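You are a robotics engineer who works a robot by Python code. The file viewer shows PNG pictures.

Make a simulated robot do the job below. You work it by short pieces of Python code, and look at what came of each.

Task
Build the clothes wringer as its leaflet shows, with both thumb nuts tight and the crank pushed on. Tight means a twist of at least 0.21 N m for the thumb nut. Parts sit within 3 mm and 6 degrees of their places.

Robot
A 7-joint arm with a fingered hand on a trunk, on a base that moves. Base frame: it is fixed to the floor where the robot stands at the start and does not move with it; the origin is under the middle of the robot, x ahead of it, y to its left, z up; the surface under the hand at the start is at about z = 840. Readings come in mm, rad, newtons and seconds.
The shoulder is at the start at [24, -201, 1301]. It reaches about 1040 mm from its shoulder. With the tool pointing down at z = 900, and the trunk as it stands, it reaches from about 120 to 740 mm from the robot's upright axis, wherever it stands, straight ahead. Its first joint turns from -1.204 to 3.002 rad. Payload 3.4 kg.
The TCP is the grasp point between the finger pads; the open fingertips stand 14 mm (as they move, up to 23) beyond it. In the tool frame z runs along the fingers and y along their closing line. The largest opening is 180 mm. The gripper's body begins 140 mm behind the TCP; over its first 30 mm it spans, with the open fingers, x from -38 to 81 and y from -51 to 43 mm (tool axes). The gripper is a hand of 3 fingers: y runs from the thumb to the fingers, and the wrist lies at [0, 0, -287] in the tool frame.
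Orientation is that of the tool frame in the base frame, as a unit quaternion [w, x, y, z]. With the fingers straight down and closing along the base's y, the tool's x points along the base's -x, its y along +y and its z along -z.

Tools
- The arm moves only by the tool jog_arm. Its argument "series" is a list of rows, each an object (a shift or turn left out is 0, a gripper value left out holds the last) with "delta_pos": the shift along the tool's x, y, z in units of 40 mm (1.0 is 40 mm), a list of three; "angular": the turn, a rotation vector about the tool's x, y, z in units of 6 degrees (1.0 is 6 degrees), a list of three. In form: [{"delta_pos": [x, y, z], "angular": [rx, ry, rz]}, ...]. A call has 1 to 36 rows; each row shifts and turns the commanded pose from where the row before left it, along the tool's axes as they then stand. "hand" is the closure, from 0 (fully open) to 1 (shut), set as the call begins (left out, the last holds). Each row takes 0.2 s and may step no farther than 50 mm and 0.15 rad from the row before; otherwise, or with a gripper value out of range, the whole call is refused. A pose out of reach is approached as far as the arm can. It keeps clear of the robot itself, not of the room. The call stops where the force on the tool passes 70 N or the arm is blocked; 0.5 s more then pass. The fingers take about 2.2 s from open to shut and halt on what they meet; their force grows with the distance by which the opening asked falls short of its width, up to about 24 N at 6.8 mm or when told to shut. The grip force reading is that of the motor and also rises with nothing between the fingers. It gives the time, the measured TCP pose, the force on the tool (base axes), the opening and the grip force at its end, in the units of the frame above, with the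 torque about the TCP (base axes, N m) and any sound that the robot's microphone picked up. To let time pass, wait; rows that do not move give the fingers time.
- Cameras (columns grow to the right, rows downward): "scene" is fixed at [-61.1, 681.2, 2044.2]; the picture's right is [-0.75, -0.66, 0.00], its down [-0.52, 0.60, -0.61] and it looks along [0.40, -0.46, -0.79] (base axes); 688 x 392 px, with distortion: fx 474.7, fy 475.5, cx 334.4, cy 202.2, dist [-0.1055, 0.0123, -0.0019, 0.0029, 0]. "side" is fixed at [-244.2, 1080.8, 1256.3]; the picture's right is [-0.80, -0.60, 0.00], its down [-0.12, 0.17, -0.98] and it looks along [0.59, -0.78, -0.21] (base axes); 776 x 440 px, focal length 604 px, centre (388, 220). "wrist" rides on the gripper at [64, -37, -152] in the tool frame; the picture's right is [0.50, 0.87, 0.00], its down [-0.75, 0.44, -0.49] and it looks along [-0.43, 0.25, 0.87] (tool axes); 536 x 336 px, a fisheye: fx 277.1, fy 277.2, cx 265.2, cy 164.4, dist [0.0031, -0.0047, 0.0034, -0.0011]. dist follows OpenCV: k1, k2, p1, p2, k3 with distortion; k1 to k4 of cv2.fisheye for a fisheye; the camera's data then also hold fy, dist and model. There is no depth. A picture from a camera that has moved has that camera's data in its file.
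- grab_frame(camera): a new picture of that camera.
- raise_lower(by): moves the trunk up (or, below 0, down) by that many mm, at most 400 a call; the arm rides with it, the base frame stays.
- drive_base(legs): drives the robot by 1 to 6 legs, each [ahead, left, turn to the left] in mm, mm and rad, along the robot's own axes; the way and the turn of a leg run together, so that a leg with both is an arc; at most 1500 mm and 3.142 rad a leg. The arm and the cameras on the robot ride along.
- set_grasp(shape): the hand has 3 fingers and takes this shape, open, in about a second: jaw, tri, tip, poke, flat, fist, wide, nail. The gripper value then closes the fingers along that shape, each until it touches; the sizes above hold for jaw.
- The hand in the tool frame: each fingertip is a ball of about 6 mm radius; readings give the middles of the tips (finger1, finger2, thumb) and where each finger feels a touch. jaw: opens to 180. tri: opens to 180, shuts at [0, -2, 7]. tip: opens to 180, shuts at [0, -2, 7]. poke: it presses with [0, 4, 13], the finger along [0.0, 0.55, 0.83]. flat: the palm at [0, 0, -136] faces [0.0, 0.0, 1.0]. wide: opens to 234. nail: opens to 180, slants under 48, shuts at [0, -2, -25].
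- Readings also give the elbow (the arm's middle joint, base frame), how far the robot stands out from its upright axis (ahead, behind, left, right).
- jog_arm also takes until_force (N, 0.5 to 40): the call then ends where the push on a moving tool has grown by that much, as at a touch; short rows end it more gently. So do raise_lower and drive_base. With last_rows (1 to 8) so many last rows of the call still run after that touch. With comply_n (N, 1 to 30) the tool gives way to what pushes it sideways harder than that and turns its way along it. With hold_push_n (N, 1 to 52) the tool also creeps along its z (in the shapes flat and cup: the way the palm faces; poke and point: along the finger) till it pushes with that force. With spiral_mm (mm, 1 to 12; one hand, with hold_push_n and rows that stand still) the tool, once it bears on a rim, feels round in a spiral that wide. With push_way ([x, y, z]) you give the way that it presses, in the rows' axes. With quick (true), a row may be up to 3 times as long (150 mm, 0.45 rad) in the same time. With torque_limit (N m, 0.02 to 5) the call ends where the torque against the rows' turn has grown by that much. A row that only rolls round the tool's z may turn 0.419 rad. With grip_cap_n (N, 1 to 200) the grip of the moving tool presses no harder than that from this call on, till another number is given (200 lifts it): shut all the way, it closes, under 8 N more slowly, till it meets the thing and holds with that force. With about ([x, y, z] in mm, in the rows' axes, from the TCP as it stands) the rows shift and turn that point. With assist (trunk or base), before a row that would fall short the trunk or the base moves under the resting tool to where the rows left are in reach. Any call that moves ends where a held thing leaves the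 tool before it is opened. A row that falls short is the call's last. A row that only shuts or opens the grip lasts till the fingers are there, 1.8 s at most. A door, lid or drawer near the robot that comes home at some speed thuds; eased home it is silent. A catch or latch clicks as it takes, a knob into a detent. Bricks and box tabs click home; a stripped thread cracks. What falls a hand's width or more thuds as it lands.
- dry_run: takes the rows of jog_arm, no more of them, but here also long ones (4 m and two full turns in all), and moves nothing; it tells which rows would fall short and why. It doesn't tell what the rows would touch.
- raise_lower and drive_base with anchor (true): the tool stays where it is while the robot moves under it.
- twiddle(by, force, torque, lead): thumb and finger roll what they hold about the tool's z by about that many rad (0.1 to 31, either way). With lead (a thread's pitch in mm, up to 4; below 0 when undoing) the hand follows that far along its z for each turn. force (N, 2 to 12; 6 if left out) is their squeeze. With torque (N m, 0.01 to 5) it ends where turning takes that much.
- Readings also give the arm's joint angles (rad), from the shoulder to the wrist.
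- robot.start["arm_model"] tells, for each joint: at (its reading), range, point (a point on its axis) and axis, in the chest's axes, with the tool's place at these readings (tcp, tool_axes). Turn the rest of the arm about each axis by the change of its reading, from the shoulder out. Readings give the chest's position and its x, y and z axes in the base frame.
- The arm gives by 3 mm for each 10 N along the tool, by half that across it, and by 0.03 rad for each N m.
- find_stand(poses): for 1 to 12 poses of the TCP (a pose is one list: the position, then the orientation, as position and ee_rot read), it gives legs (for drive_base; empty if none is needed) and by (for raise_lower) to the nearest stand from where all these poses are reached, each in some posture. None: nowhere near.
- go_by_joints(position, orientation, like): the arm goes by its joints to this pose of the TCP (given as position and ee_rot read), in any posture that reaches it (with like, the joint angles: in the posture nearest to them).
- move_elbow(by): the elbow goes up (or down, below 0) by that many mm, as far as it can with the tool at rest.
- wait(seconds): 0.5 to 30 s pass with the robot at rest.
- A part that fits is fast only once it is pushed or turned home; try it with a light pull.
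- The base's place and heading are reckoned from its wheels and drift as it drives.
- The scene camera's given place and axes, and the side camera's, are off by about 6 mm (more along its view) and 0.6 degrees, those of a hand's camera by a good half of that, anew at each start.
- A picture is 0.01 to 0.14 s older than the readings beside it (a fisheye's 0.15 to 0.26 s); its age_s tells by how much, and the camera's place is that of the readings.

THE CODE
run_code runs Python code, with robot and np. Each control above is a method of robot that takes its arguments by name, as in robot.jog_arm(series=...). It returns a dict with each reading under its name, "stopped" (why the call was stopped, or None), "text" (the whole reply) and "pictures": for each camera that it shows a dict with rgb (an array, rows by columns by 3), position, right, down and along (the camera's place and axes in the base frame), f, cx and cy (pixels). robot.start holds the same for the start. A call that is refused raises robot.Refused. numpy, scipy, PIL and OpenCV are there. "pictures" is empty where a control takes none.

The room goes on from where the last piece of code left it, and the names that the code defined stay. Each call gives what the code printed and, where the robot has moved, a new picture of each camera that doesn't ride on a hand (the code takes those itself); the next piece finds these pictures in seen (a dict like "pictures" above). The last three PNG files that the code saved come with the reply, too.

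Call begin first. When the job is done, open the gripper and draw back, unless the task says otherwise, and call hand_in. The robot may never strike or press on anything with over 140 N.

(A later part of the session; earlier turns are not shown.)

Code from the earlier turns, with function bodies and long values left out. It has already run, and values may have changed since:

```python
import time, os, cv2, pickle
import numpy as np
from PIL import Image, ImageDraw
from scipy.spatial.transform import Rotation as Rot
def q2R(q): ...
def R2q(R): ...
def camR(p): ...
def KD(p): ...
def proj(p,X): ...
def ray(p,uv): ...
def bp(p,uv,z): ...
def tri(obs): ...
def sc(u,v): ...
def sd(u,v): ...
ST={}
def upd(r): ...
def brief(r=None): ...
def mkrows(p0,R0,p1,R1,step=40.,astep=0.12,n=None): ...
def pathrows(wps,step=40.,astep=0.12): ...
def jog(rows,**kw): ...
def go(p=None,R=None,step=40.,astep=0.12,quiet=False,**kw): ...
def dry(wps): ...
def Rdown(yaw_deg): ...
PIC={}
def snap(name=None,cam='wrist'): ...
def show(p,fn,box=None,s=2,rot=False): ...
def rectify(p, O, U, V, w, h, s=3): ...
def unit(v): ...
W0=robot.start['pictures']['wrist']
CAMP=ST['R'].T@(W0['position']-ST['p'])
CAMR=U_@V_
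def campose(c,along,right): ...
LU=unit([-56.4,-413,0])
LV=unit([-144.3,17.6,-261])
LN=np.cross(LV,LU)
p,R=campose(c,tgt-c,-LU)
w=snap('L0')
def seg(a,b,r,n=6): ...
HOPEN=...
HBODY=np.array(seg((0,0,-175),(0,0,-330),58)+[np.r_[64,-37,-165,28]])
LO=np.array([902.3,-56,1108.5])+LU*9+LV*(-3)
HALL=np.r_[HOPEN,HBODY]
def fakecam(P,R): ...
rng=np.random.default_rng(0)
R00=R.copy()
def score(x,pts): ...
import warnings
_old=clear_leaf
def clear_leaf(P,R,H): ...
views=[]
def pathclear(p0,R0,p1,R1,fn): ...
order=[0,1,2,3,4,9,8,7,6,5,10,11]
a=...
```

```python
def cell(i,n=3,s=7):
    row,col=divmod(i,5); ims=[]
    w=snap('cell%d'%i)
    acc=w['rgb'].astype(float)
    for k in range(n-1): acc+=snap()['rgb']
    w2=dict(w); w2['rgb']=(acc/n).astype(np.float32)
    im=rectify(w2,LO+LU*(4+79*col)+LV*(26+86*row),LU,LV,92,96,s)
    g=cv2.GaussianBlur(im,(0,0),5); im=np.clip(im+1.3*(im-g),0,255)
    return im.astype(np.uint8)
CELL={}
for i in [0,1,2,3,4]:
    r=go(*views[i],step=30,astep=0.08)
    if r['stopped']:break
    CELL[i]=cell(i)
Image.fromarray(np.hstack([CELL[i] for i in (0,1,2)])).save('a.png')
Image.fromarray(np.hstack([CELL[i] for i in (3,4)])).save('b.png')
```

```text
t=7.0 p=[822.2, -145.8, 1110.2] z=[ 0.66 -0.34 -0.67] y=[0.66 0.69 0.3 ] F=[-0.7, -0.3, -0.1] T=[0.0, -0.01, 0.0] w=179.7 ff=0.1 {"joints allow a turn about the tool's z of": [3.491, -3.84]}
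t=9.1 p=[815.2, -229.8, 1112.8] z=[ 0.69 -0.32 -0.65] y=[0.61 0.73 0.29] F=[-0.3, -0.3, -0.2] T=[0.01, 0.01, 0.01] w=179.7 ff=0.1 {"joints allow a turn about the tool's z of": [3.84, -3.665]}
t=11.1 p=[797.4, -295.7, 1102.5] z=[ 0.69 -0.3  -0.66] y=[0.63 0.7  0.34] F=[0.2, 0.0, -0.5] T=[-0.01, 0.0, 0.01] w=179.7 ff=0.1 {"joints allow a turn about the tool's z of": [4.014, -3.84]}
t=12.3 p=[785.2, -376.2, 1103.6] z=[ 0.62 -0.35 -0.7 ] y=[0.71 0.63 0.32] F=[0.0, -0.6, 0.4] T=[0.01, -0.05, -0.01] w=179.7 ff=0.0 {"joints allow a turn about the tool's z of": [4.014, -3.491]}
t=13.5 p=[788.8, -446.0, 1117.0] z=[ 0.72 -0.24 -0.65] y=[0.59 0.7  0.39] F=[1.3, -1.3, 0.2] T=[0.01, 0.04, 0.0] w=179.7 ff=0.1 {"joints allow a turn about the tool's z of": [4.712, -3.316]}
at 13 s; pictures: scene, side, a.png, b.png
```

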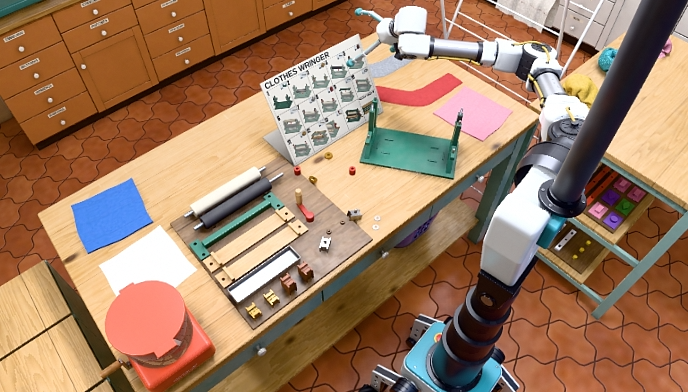

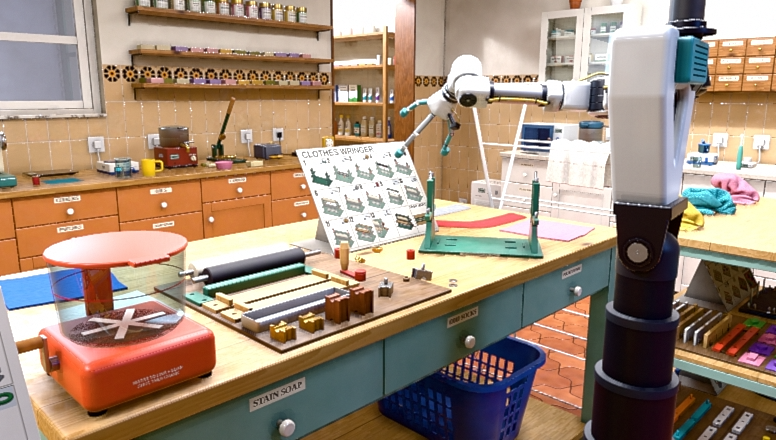

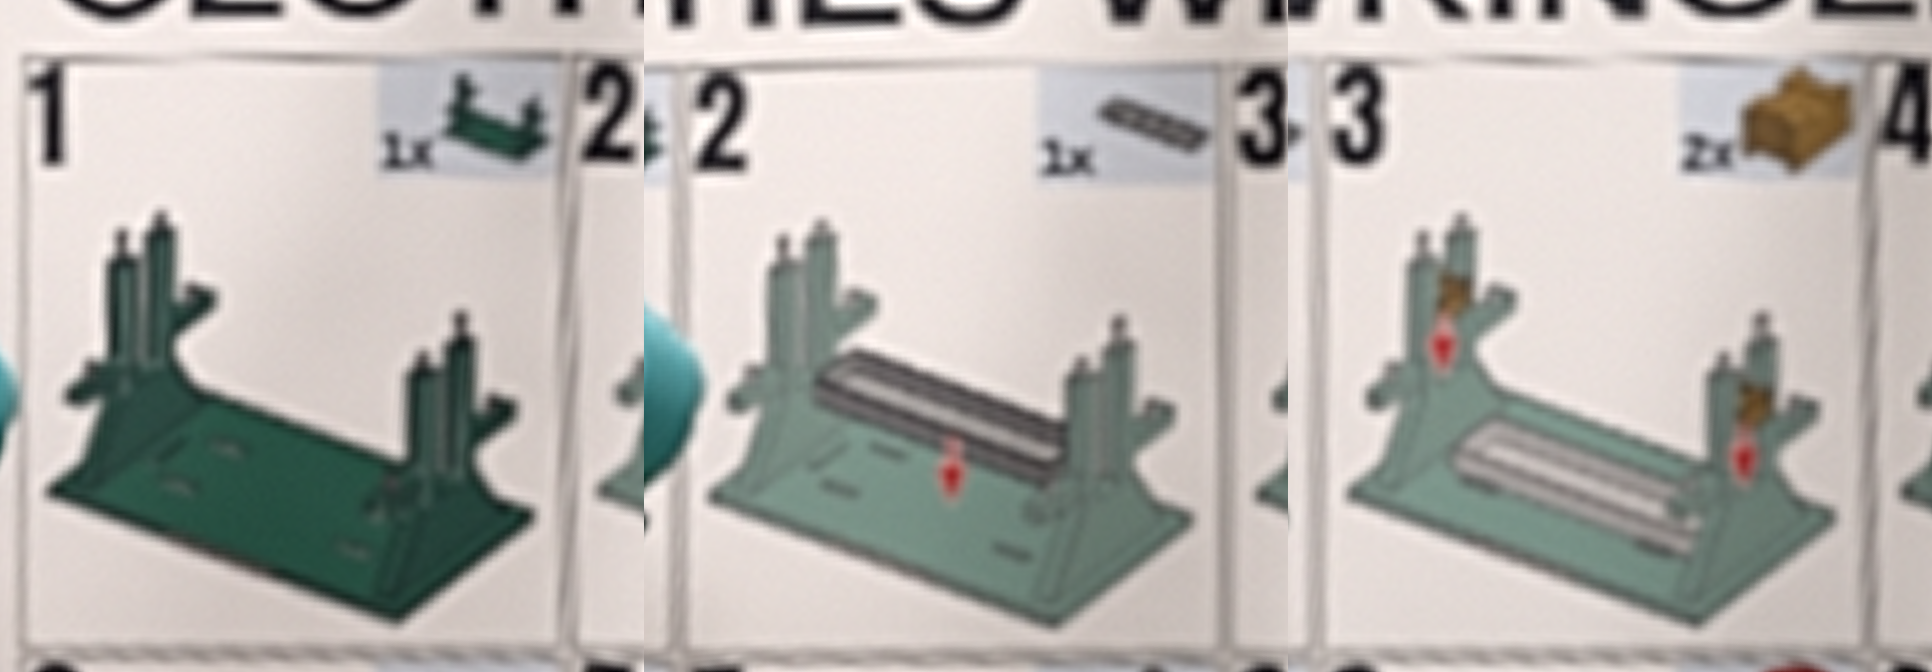

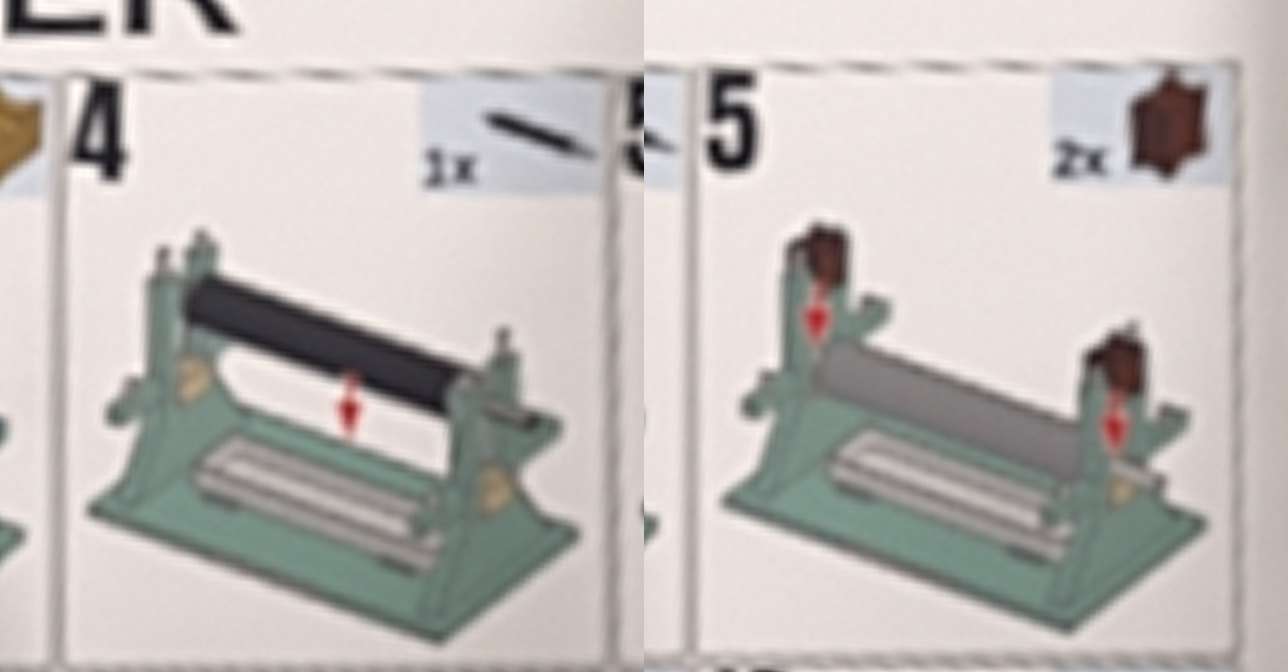

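```python
for i in [9,8,7,6,5]:
    if i in (8,7): go(ST['p']+LN*15+[0,0,10],quiet=True); go(views[i][0]+LN*15+[0,0,10],views[i][1],quiet=True)
    r=go(*views[i],step=30,astep=0.08)
    if r['stopped']:break
    CELL[i]=cell(i)
Image.fromarray(np.hstack([CELL[i] for i in (5,6,7)])).save('a.png')
Image.fromarray(np.hstack([CELL[i] for i in (8,9)])).save('b.png')
```

```text
t=14.9 p=[751.3, -399.8, 1043.9] z=[ 0.77  0.02 -0.63] y=[0.37 0.8  0.47] F=[0.1, 0.1, 1.1] T=[0.02, 0.01, 0.01] w=179.7 ff=0.1 {"joints allow a turn about the tool's z of": [5.76, -3.491]}
t=18.9 p=[755.2, -291.2, 1030.0] z=[ 0.7   0.02 -0.71] y=[0.2  0.95 0.22] F=[-0.2, 0.4, 0.5] T=[0.01, -0.01, -0.02] w=179.7 ff=0.0 {"joints allow a turn about the tool's z of": [4.712, -3.316]}
t=21.6 p=[778.5, -210.9, 1052.8] z=[ 0.72  0.12 -0.68] y=[0.28 0.85 0.45] F=[-0.1, -0.7, 0.8] T=[0.0, 0.02, -0.02] w=179.7 ff=0.1 {"joints allow a turn about the tool's z of": [4.363, -3.665]}
t=23.2 p=[781.8, -181.0, 1039.4] z=[ 0.77 -0.14 -0.63] y=[0.46 0.81 0.37] F=[0.4, 0.3, 0.3] T=[0.01, 0.0, 0.01] w=179.7 ff=0.1 {"joints allow a turn about the tool's z of": [4.014, -4.014]}
t=25.2 p=[780.2, -124.4, 1028.6] z=[ 0.69 -0.32 -0.65] y=[0.61 0.74 0.28] F=[0.2, 0.7, 0.4] T=[0.02, 0.0, 0.0] w=179.7 ff=0.1 {"joints allow a turn about the tool's z of": [3.491, -4.014]}
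at 25 s; pictures: scene, side, a.png, b.png
```

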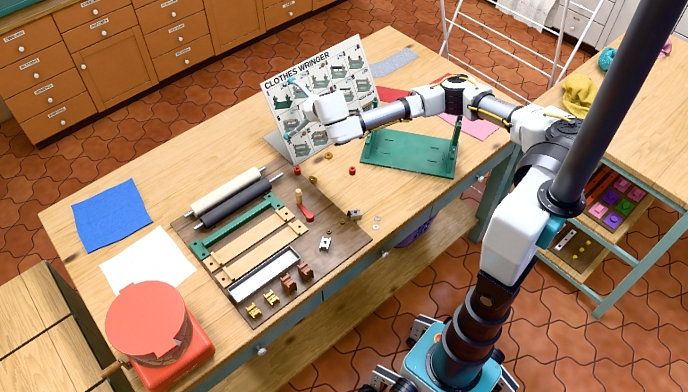

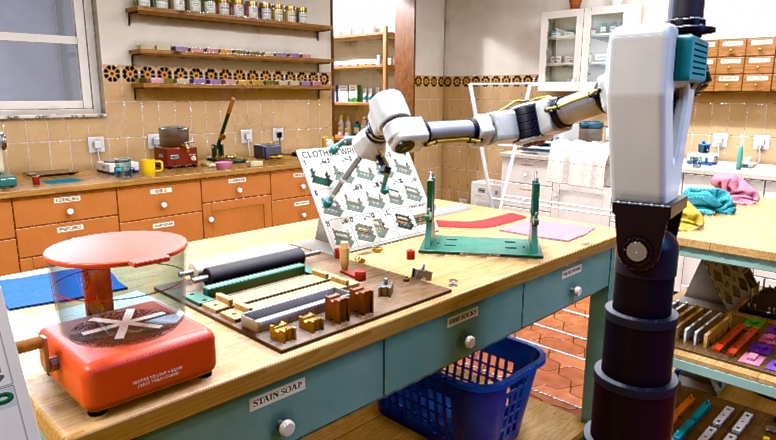

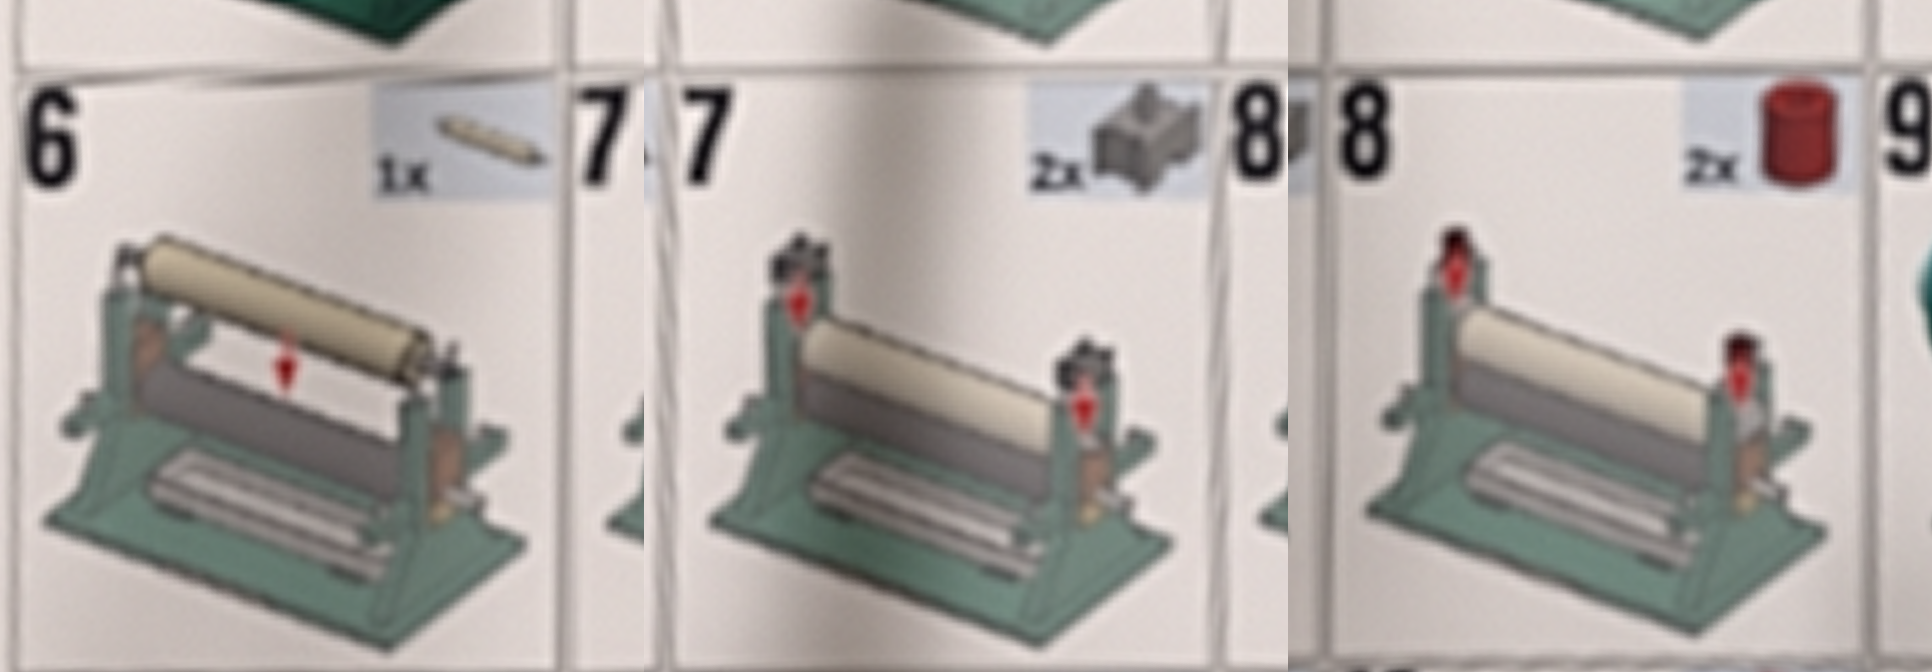

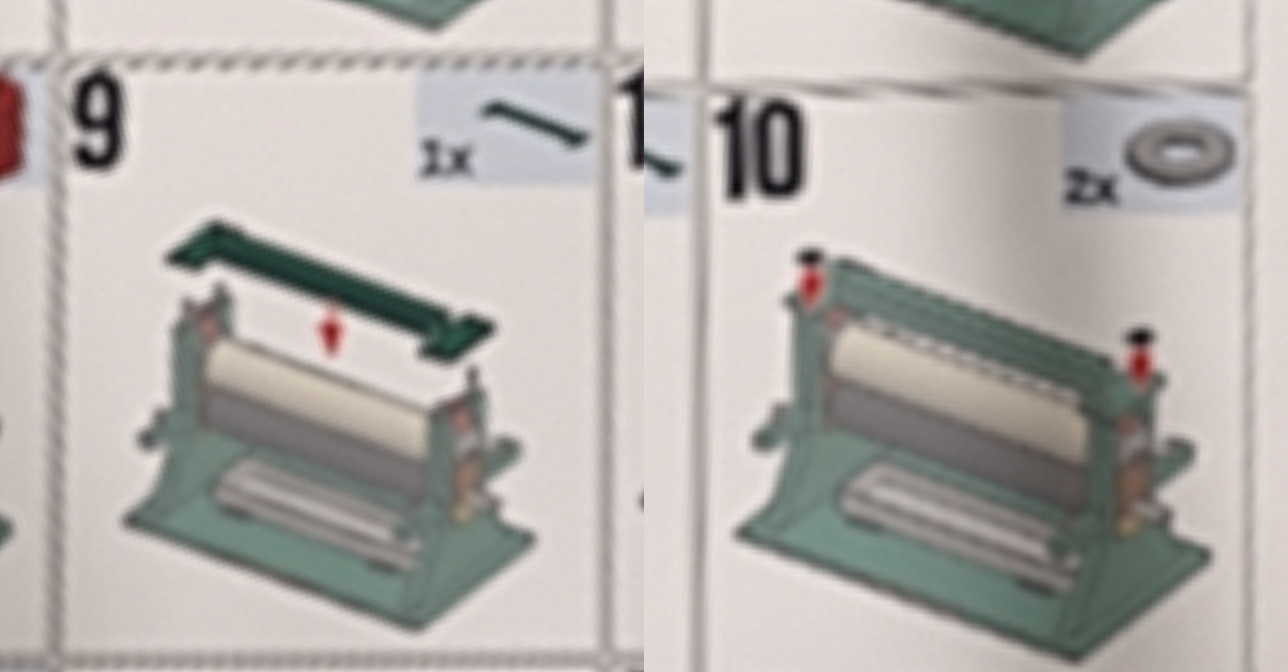

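```python
print(ST['r']['elbow'],ST['r']['joint angles'])
r=upd(robot.move_elbow(by=120));brief();print(r['elbow'],r['joint angles'])
for i in [11]:
    r=go(*views[i],step=20,astep=0.08);print(r['elbow'])
    CELL[i]=cell(i)
CELL[10]=cell(10)
Image.fromarray(np.hstack([CELL[i] for i in (10,11)])).save('a.png')
```

```text
[370.0, -327.9, 1180.0] [1.244, 0.415, -1.459, 1.592, 0.389, -1.576, 0.414]
t=26.7 p=[780.1, -124.2, 1029.1] z=[ 0.69 -0.32 -0.65] y=[0.61 0.74 0.29] F=[-0.9, -0.2, -0.6] T=[-0.01, -0.01, -0.01] w=179.7 ff=0.0
[389.6, -331.0, 1302.3] [1.635, 0.417, -1.984, 1.649, 0.698, -1.377, 0.738]
t=29.3 p=[745.1, -135.5, 966.1] z=[ 0.74  0.1  -0.66] y=[0.24 0.88 0.4 ] F=[0.9, -0.3, 0.1] T=[0.0, 0.02, -0.01] w=179.7 ff=0.1 {"joints allow a turn about the tool's z of": [4.189, -4.014]}
[327.1, -438.7, 1273.6]
at 29 s; pictures: scene, side, a.png
```

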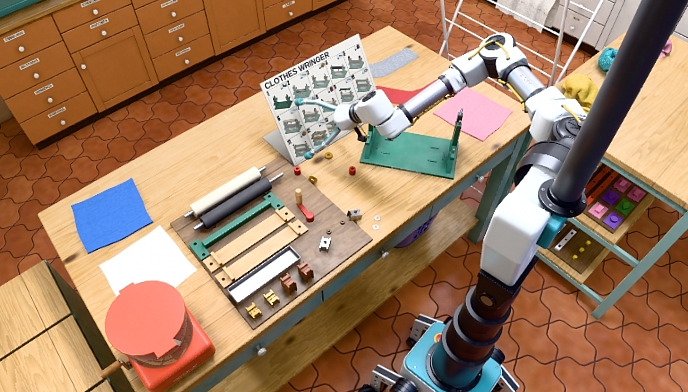

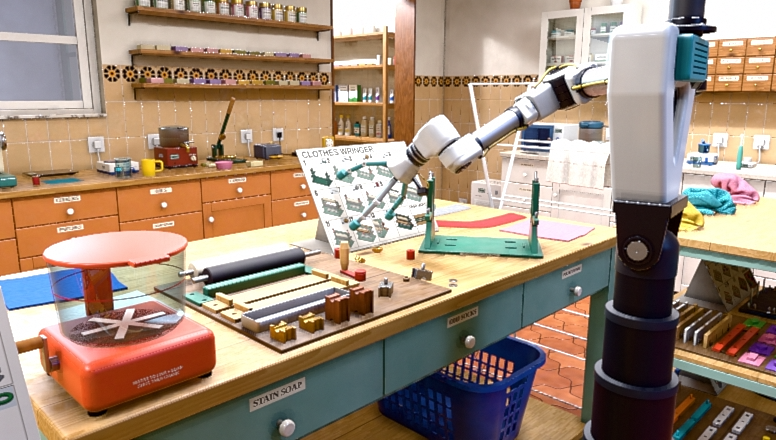

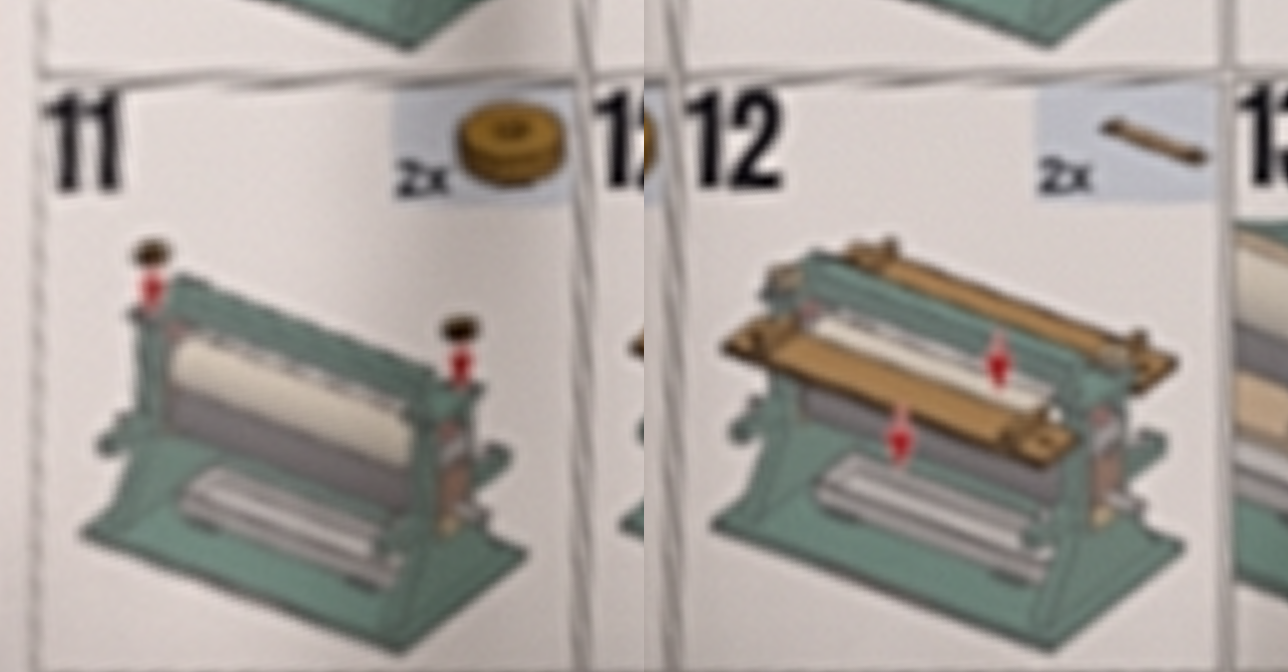

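```python
go(ST['p']+[0,0,120],quiet=True)
for i in [12,13]:
    P,Rv=views[i]
    go(P+[0,0,70],Rv,quiet=True)
    r=go(P+[0,0,10],Rv,step=20,astep=0.08,until_force=6);print(r['elbow'])
    CELL[i]=cell(i)
    if i==13: CELL[14]=cell(14)
    go(P+[0,0,70],Rv,quiet=True)
Image.fromarray(np.hstack([CELL[i] for i in (12,13,14)])).save('a.png')
w=PIC['cell9']
im=rectify(w,LO+LU*(4+79*3)+LV*(26+86*2),LU,LV,180,96,7);Image.fromarray(im).save('b.png')
```

```text
t=35.0 p=[725.6, -286.4, 1020.0] z=[ 0.6  -0.13 -0.79] y=[0.38 0.91 0.14] F=[-0.5, -0.8, 0.0] T=[0.01, 0.0, -0.02] w=179.7 ff=0.2 {"joints allow a turn about the tool's z of": [4.538, -3.316]}
[285.6, -479.6, 1341.1]
t=41.5 p=[722.5, -301.6, 1016.7] z=[ 0.62  0.09 -0.78] y=[0.54 0.68 0.5 ] F=[0.5, -0.1, -0.9] T=[0.0, -0.02, 0.03] w=179.7 ff=0.2 {"joints allow a turn about the tool's z of": [2.793, -3.665]}
[243.8, -517.4, 1320.9]
at 43 s; pictures: scene, side, a.png, b.png
```

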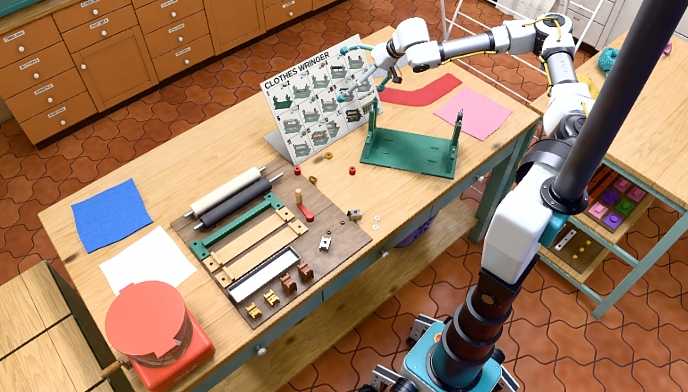

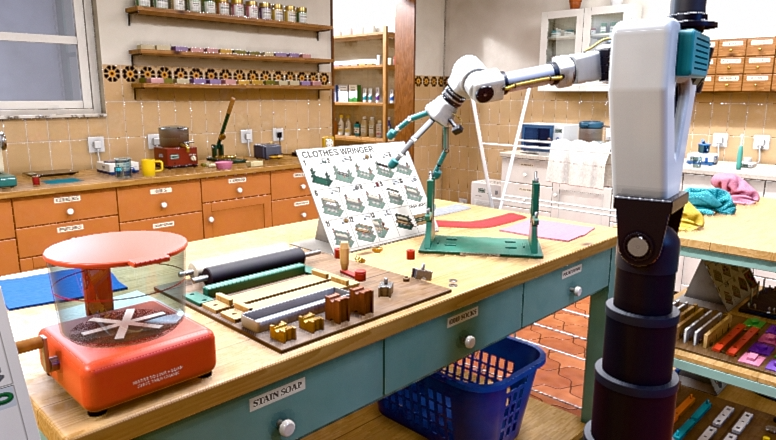

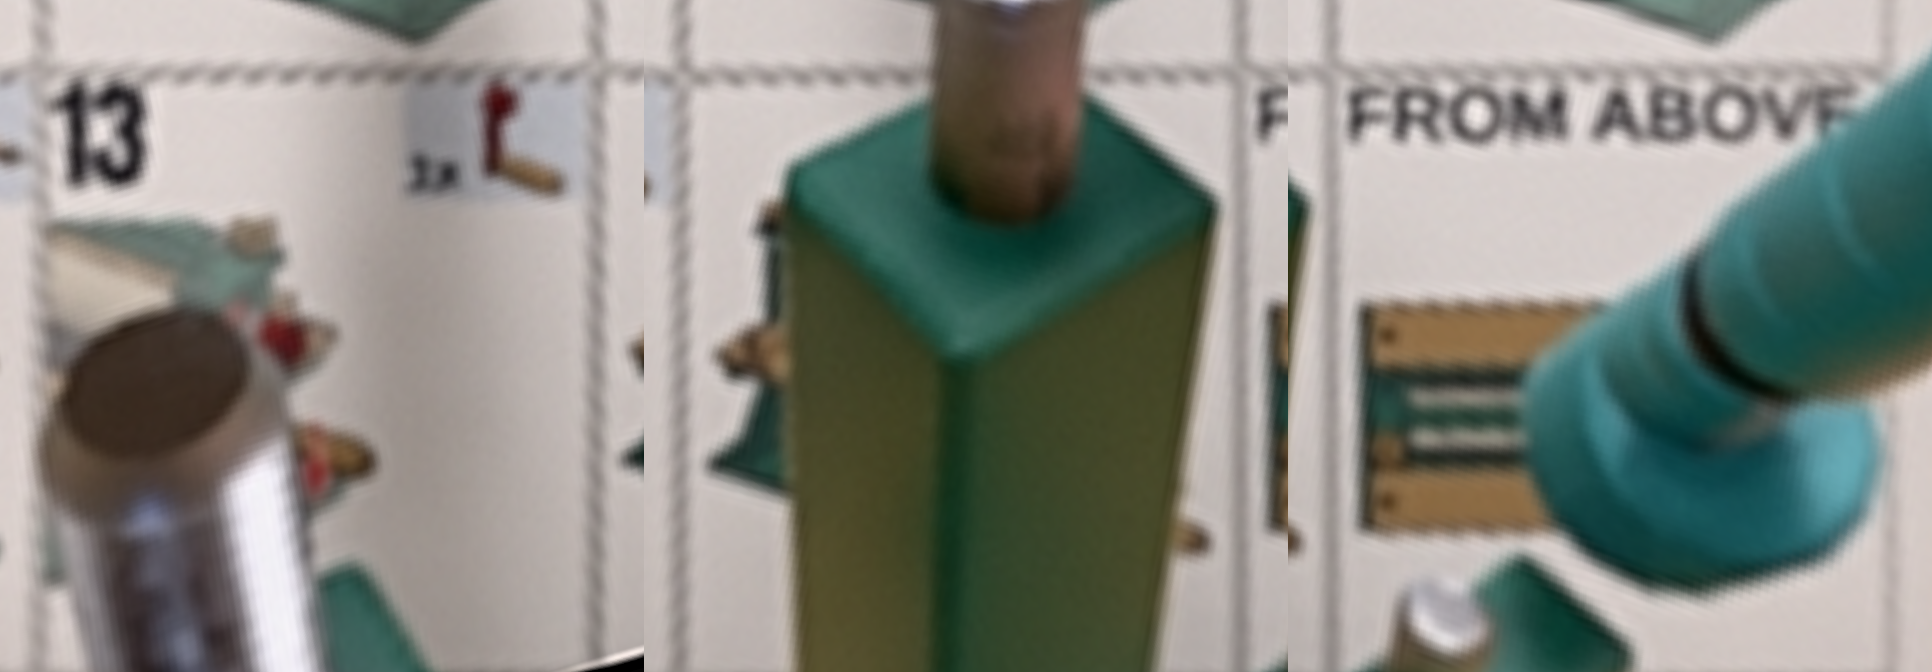

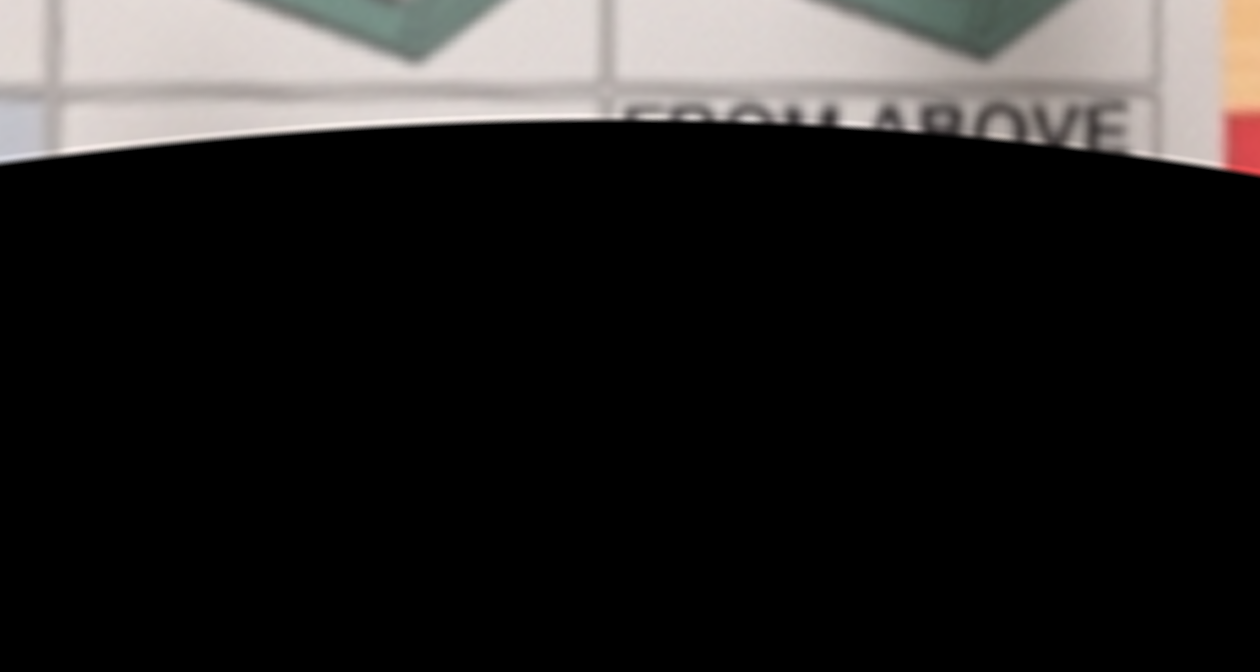

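```python
go(ST['p']+[0,0,15],quiet=True)
P,Rv=views[13]
go(P+[0,-100,85],Rv)
go(P+[-5,-100,40],Rv,step=20)
w=snap('b1');show(w,'w.png',rot=True)
Image.fromarray(np.hstack([cell(i) for i in (12,13,14)])).save('a.png')
Image.fromarray(rectify(PIC['cell11'],LO+LU*(4+79*2)+LV*(26+86*2),LU,LV,92,96,7)).save('b.png')
```

```text
t=44.5 p=[720.9, -403.1, 1094.0] z=[ 0.62  0.08 -0.78] y=[0.54 0.67 0.5 ] F=[-0.2, 0.8, -0.4] T=[0.04, 0.03, -0.01] w=179.7 ff=0.1 {"joints allow a turn about the tool's z of": [2.967, -2.967]}
t=45.7 p=[717.2, -400.4, 1048.9] z=[ 0.63  0.08 -0.78] y=[0.54 0.67 0.51] F=[-0.3, -0.5, -0.2] T=[-0.01, 0.0, -0.01] w=179.7 ff=0.1 {"joints allow a turn about the tool's z of": [2.967, -3.142]}
at 46 s; pictures: scene, side, w.png, a.png, b.png
```

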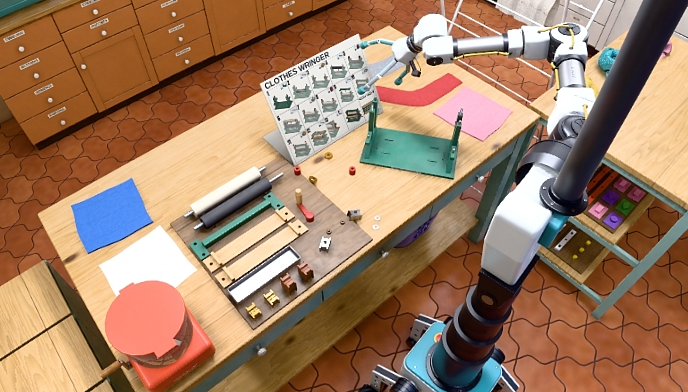

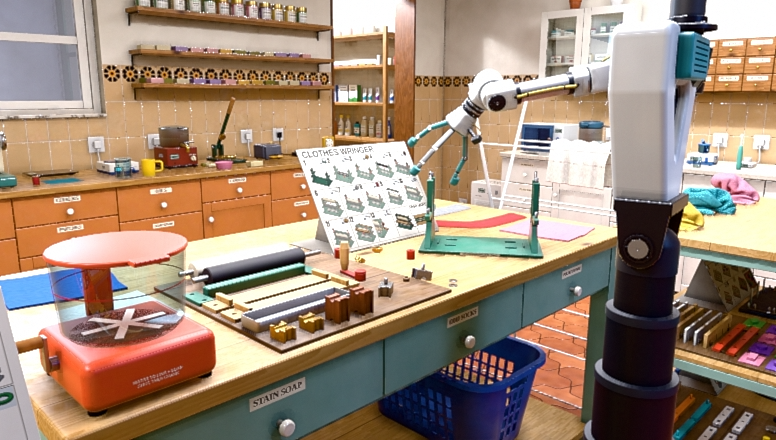

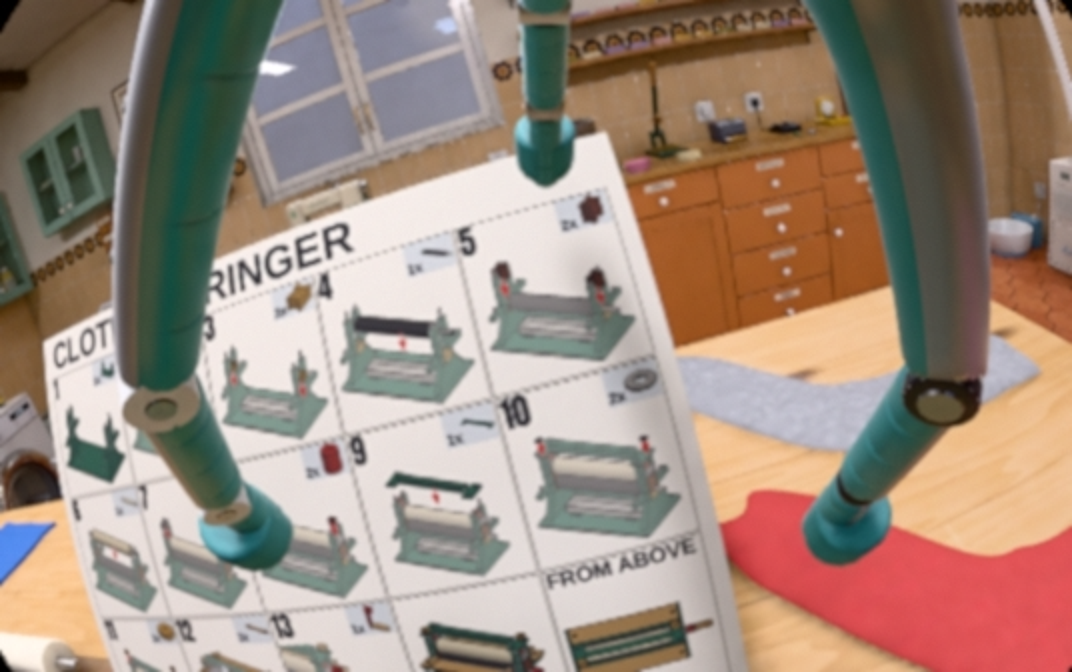

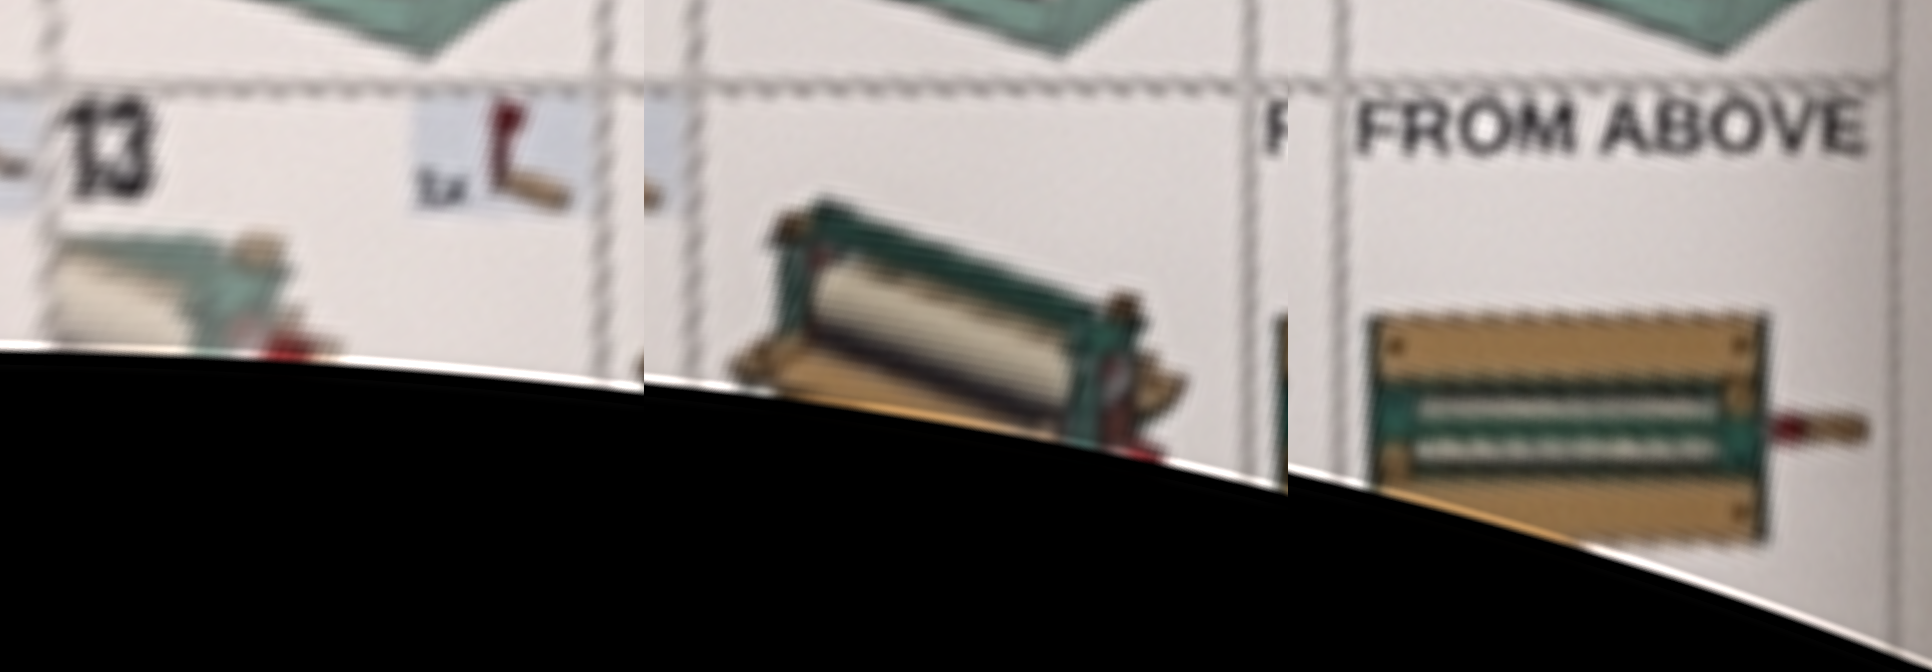

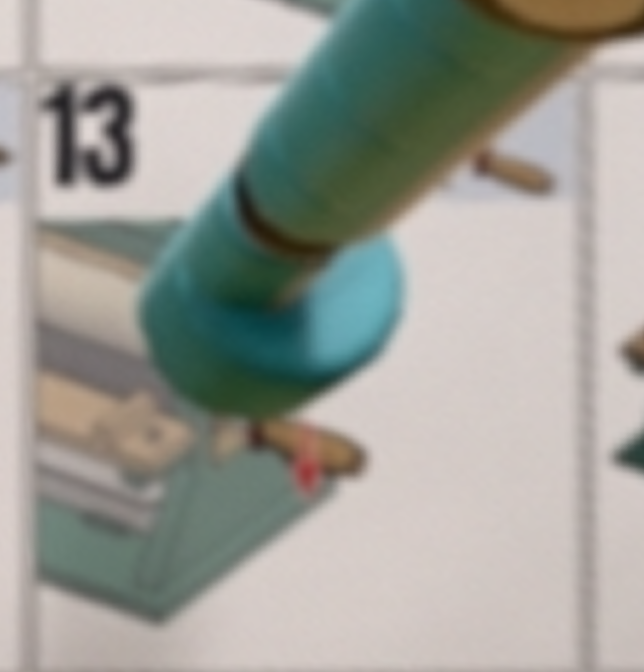

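```python
c=ST['p']+ST['R']@CAMP+[10,-15,5]; tgt=LO+LU*300+LV*215
al=unit(tgt-c); 
for dy in (0,-20,-40):
    c2=c+[0,dy,0]
    p,R=campose(c2,LO+LU*(335-dy)+LV*205-c2,-LU);print(p,round(pathclear(ST['p'],ST['R'],p,R,clear_leaf)),proj(fakecam(p,R),[LO+LU*(50+79*k)+LV*245 for k in (2,3,4)]))
```

```text
[ 681.78 -391.51  998.09] -6 [[371.28 131.67]
 [307.49 128.69]
 [232.45 126.86]]
[ 680.79 -411.3   997.32] 9 [[385.65 132.45]
 [325.16 129.29]
 [251.97 127.06]]
[ 679.78 -431.08  996.55] 7 [[399.18 133.25]
 [342.13 129.97]
 [271.37 127.39]]
at 46 s; pictures: none, as the robot has not moved
```

```python
for c2,tu,tv in [(c+[0,-30,20],370,175),(c+[0,-30,30],370,170),(c+[0,-30,15],380,165)]:
    p,R=campose(c2,LO+LU*tu+LV*tv-c2,-LU);cl=pathclear(ST['p'],ST['R'],p,R,clear_leaf);print(p,round(cl),proj(fakecam(p,R),[LO+LU*(50+79*k)+LV*280 for k in (2,3,4)]))
    if cl>20: break
if cl>20:
    go(p,R,step=20,astep=0.06)
    w=snap('b2');show(w,'w.png',rot=True)
    Image.fromarray(np.hstack([cell(i) for i in (12,13,14)])).save('a.png')
```

```text
[ 687.42 -425.66 1022.42] 17 [[385.67  86.07]
 [330.03  79.43]
 [264.13  74.7 ]]
[ 686.38 -426.02 1031.49] 22 [[383.01  84.24]
 [328.26  77.75]
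 [263.92  73.18]]
t=47.8 p=[685.7, -426.7, 1030.1] z=[ 0.26  0.09 -0.96] y=[0.51 0.83 0.22] F=[-0.9, -0.5, -0.7] T=[-0.01, -0.02, -0.01] w=179.7 ff=0.1 {"joints allow a turn about the tool's z of": [3.491, -2.443]}
at 48 s; pictures: scene, side, w.png, a.png
```

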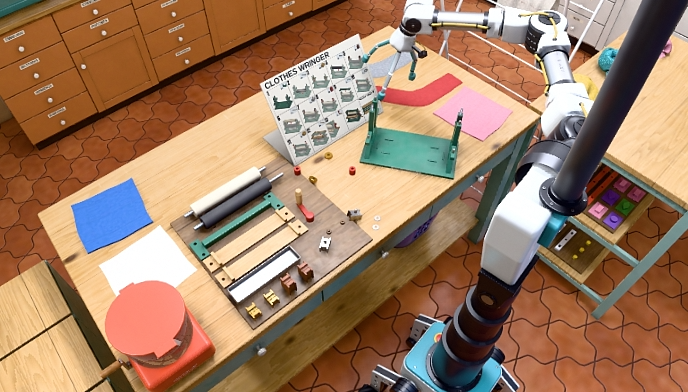

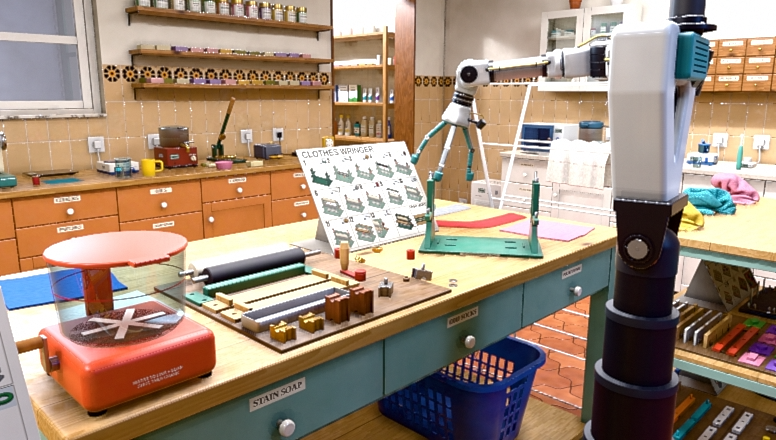

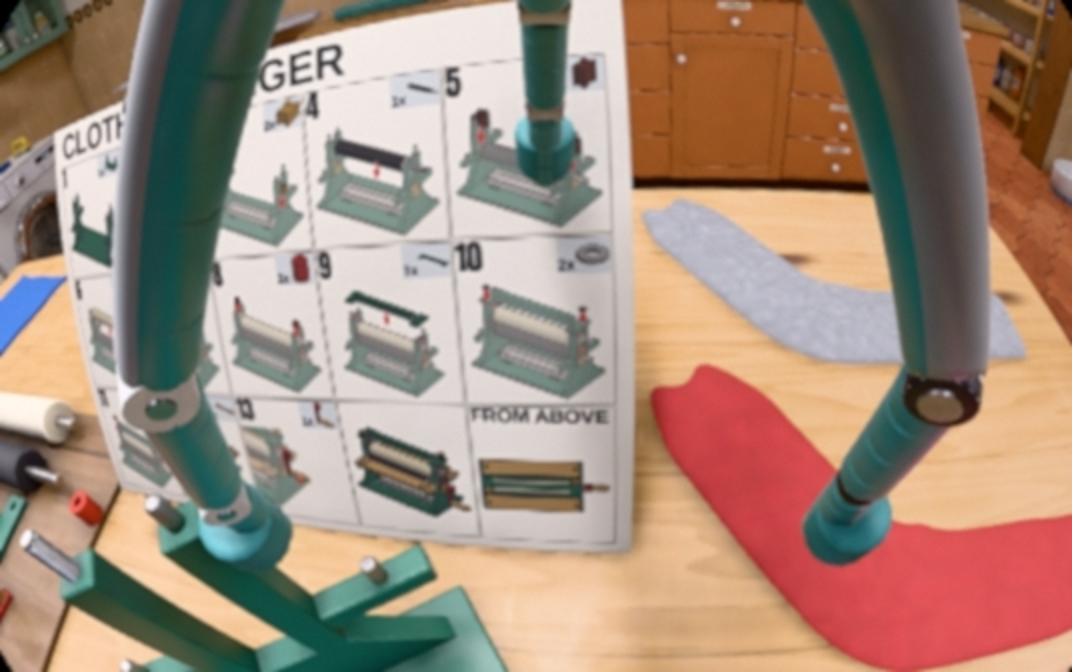

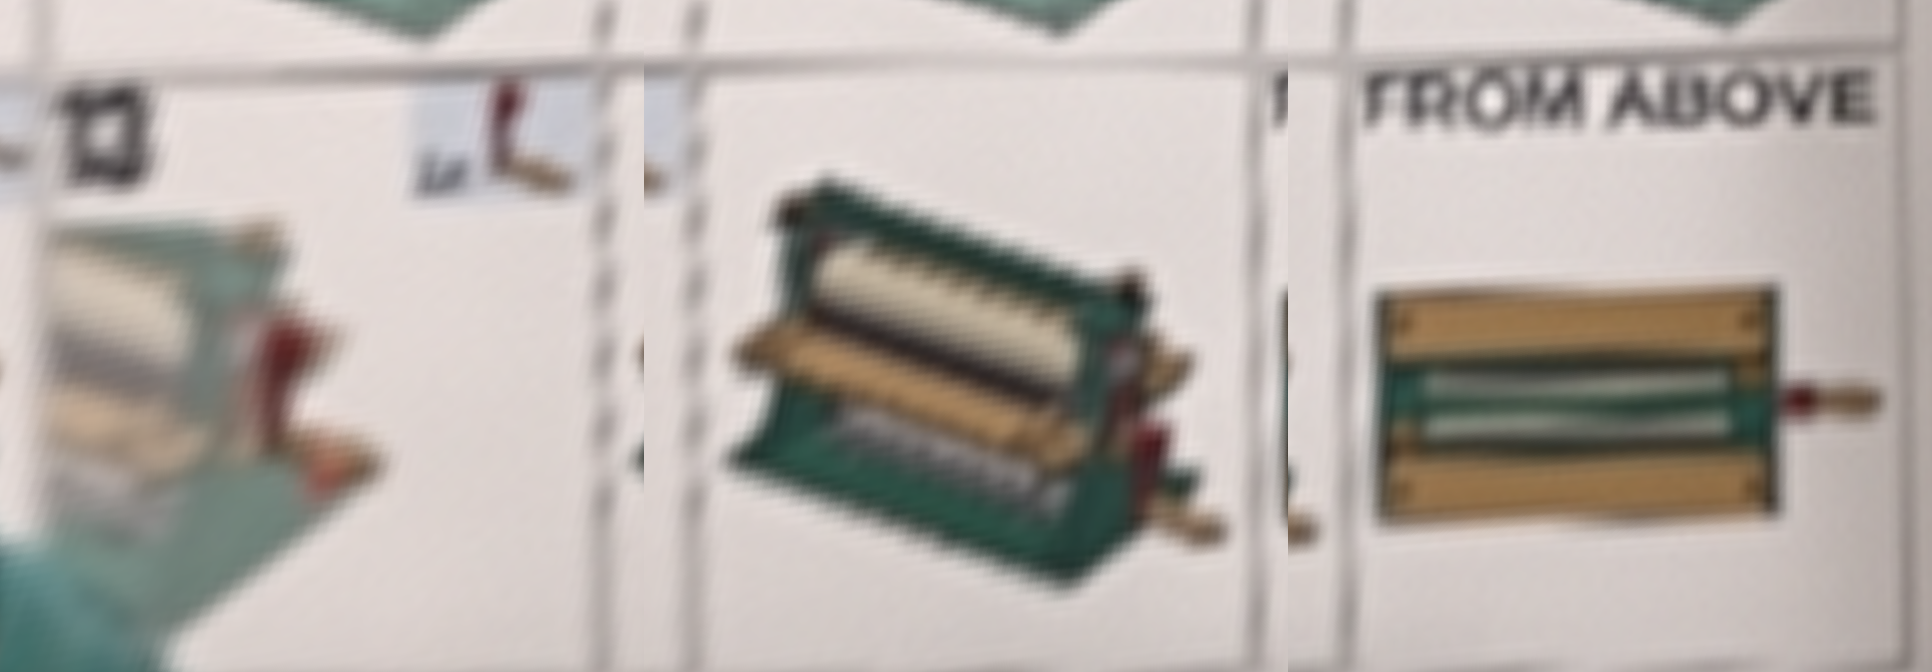

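```python
go(ST['p']+[0,0,100],quiet=True)
FC=np.array([500,-340,900.])
def lookpose(tgt,yaw,h,back=None):
    # tool straight down, TCP at height h, camera axis aimed at tgt
    R=Rdown(yaw); al=R@CAMR[:,2]; cz=h+152
    c=np.array(tgt)-al*((cz-tgt[2])/-al[2])
    return c-R@CAMP,R
for yaw in (90,135,180,45,0,-45,-90,225):
    p,R=lookpose(FC,yaw,1110); print(yaw,p); dry([(p,R)])
```

```text
90 [ 385.3  -406.43 1109.97]
every row is in reach
fingertips at the last pose, as now bent (base frame): [[302.0, -358.0, 1103.0], [468.0, -359.0, 1103.0], [385.0, -503.0, 1103.0]]
135 [ 465.87 -468.08 1109.97]
every row is in reach
fingertips at the last pose, as now bent (base frame): [[373.0, -493.0, 1103.0], [490.0, -376.0, 1103.0], [533.0, -536.0, 1103.0]]
180 [ 566.43 -454.7  1109.97]
every row is in reach
fingertips at the last pose, as now bent (base frame): [[518.0, -538.0, 1103.0], [518.0, -372.0, 1103.0], [662.0, -456.0, 1102.0]]
45 [ 371.92 -305.87 1109.97]
every row is in reach
fingertips at the last pose, as now bent (base frame): [[347.0, -213.0, 1103.0], [465.0, -331.0, 1103.0], [304.0, -374.0, 1103.0]]
0 [ 433.57 -225.3  1109.97]
every row is in reach
fingertips at the last pose, as now bent (base frame): [[482.0, -143.0, 1103.0], [482.0, -309.0, 1103.0], [338.0, -225.0, 1103.0]]
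-45 [ 534.13 -211.92 1109.97]
every row is in reach
fingertips at the last pose, as now bent (base frame): [[627.0, -188.0, 1102.0], [509.0, -305.0, 1103.0], [467.0, -144.0, 1103.0]]
-90 [ 614.7  -273.57 1109.97]
every row is in reach
fingertips at the last pose, as now bent (base frame): [[698.0, -323.0, 1102.0], [532.0, -322.0, 1103.0], [615.0, -178.0, 1103.0]]
225 [ 628.08 -374.13 1109.97]
would fall short: row 6 (row 6: joint 7 at its end (1 is at the shoulder); short by 8.0 mm and 0.367 rad; another posture of the arm reaches the last pose; with assist the robot looks for a place from which the rows are in reach)
fingertips at the last pose, as now bent (base frame): [[653.0, -468.0, 1102.0], [535.0, -350.0, 1103.0], [696.0, -307.0, 1102.0]]
at 49 s; pictures: scene, side
```

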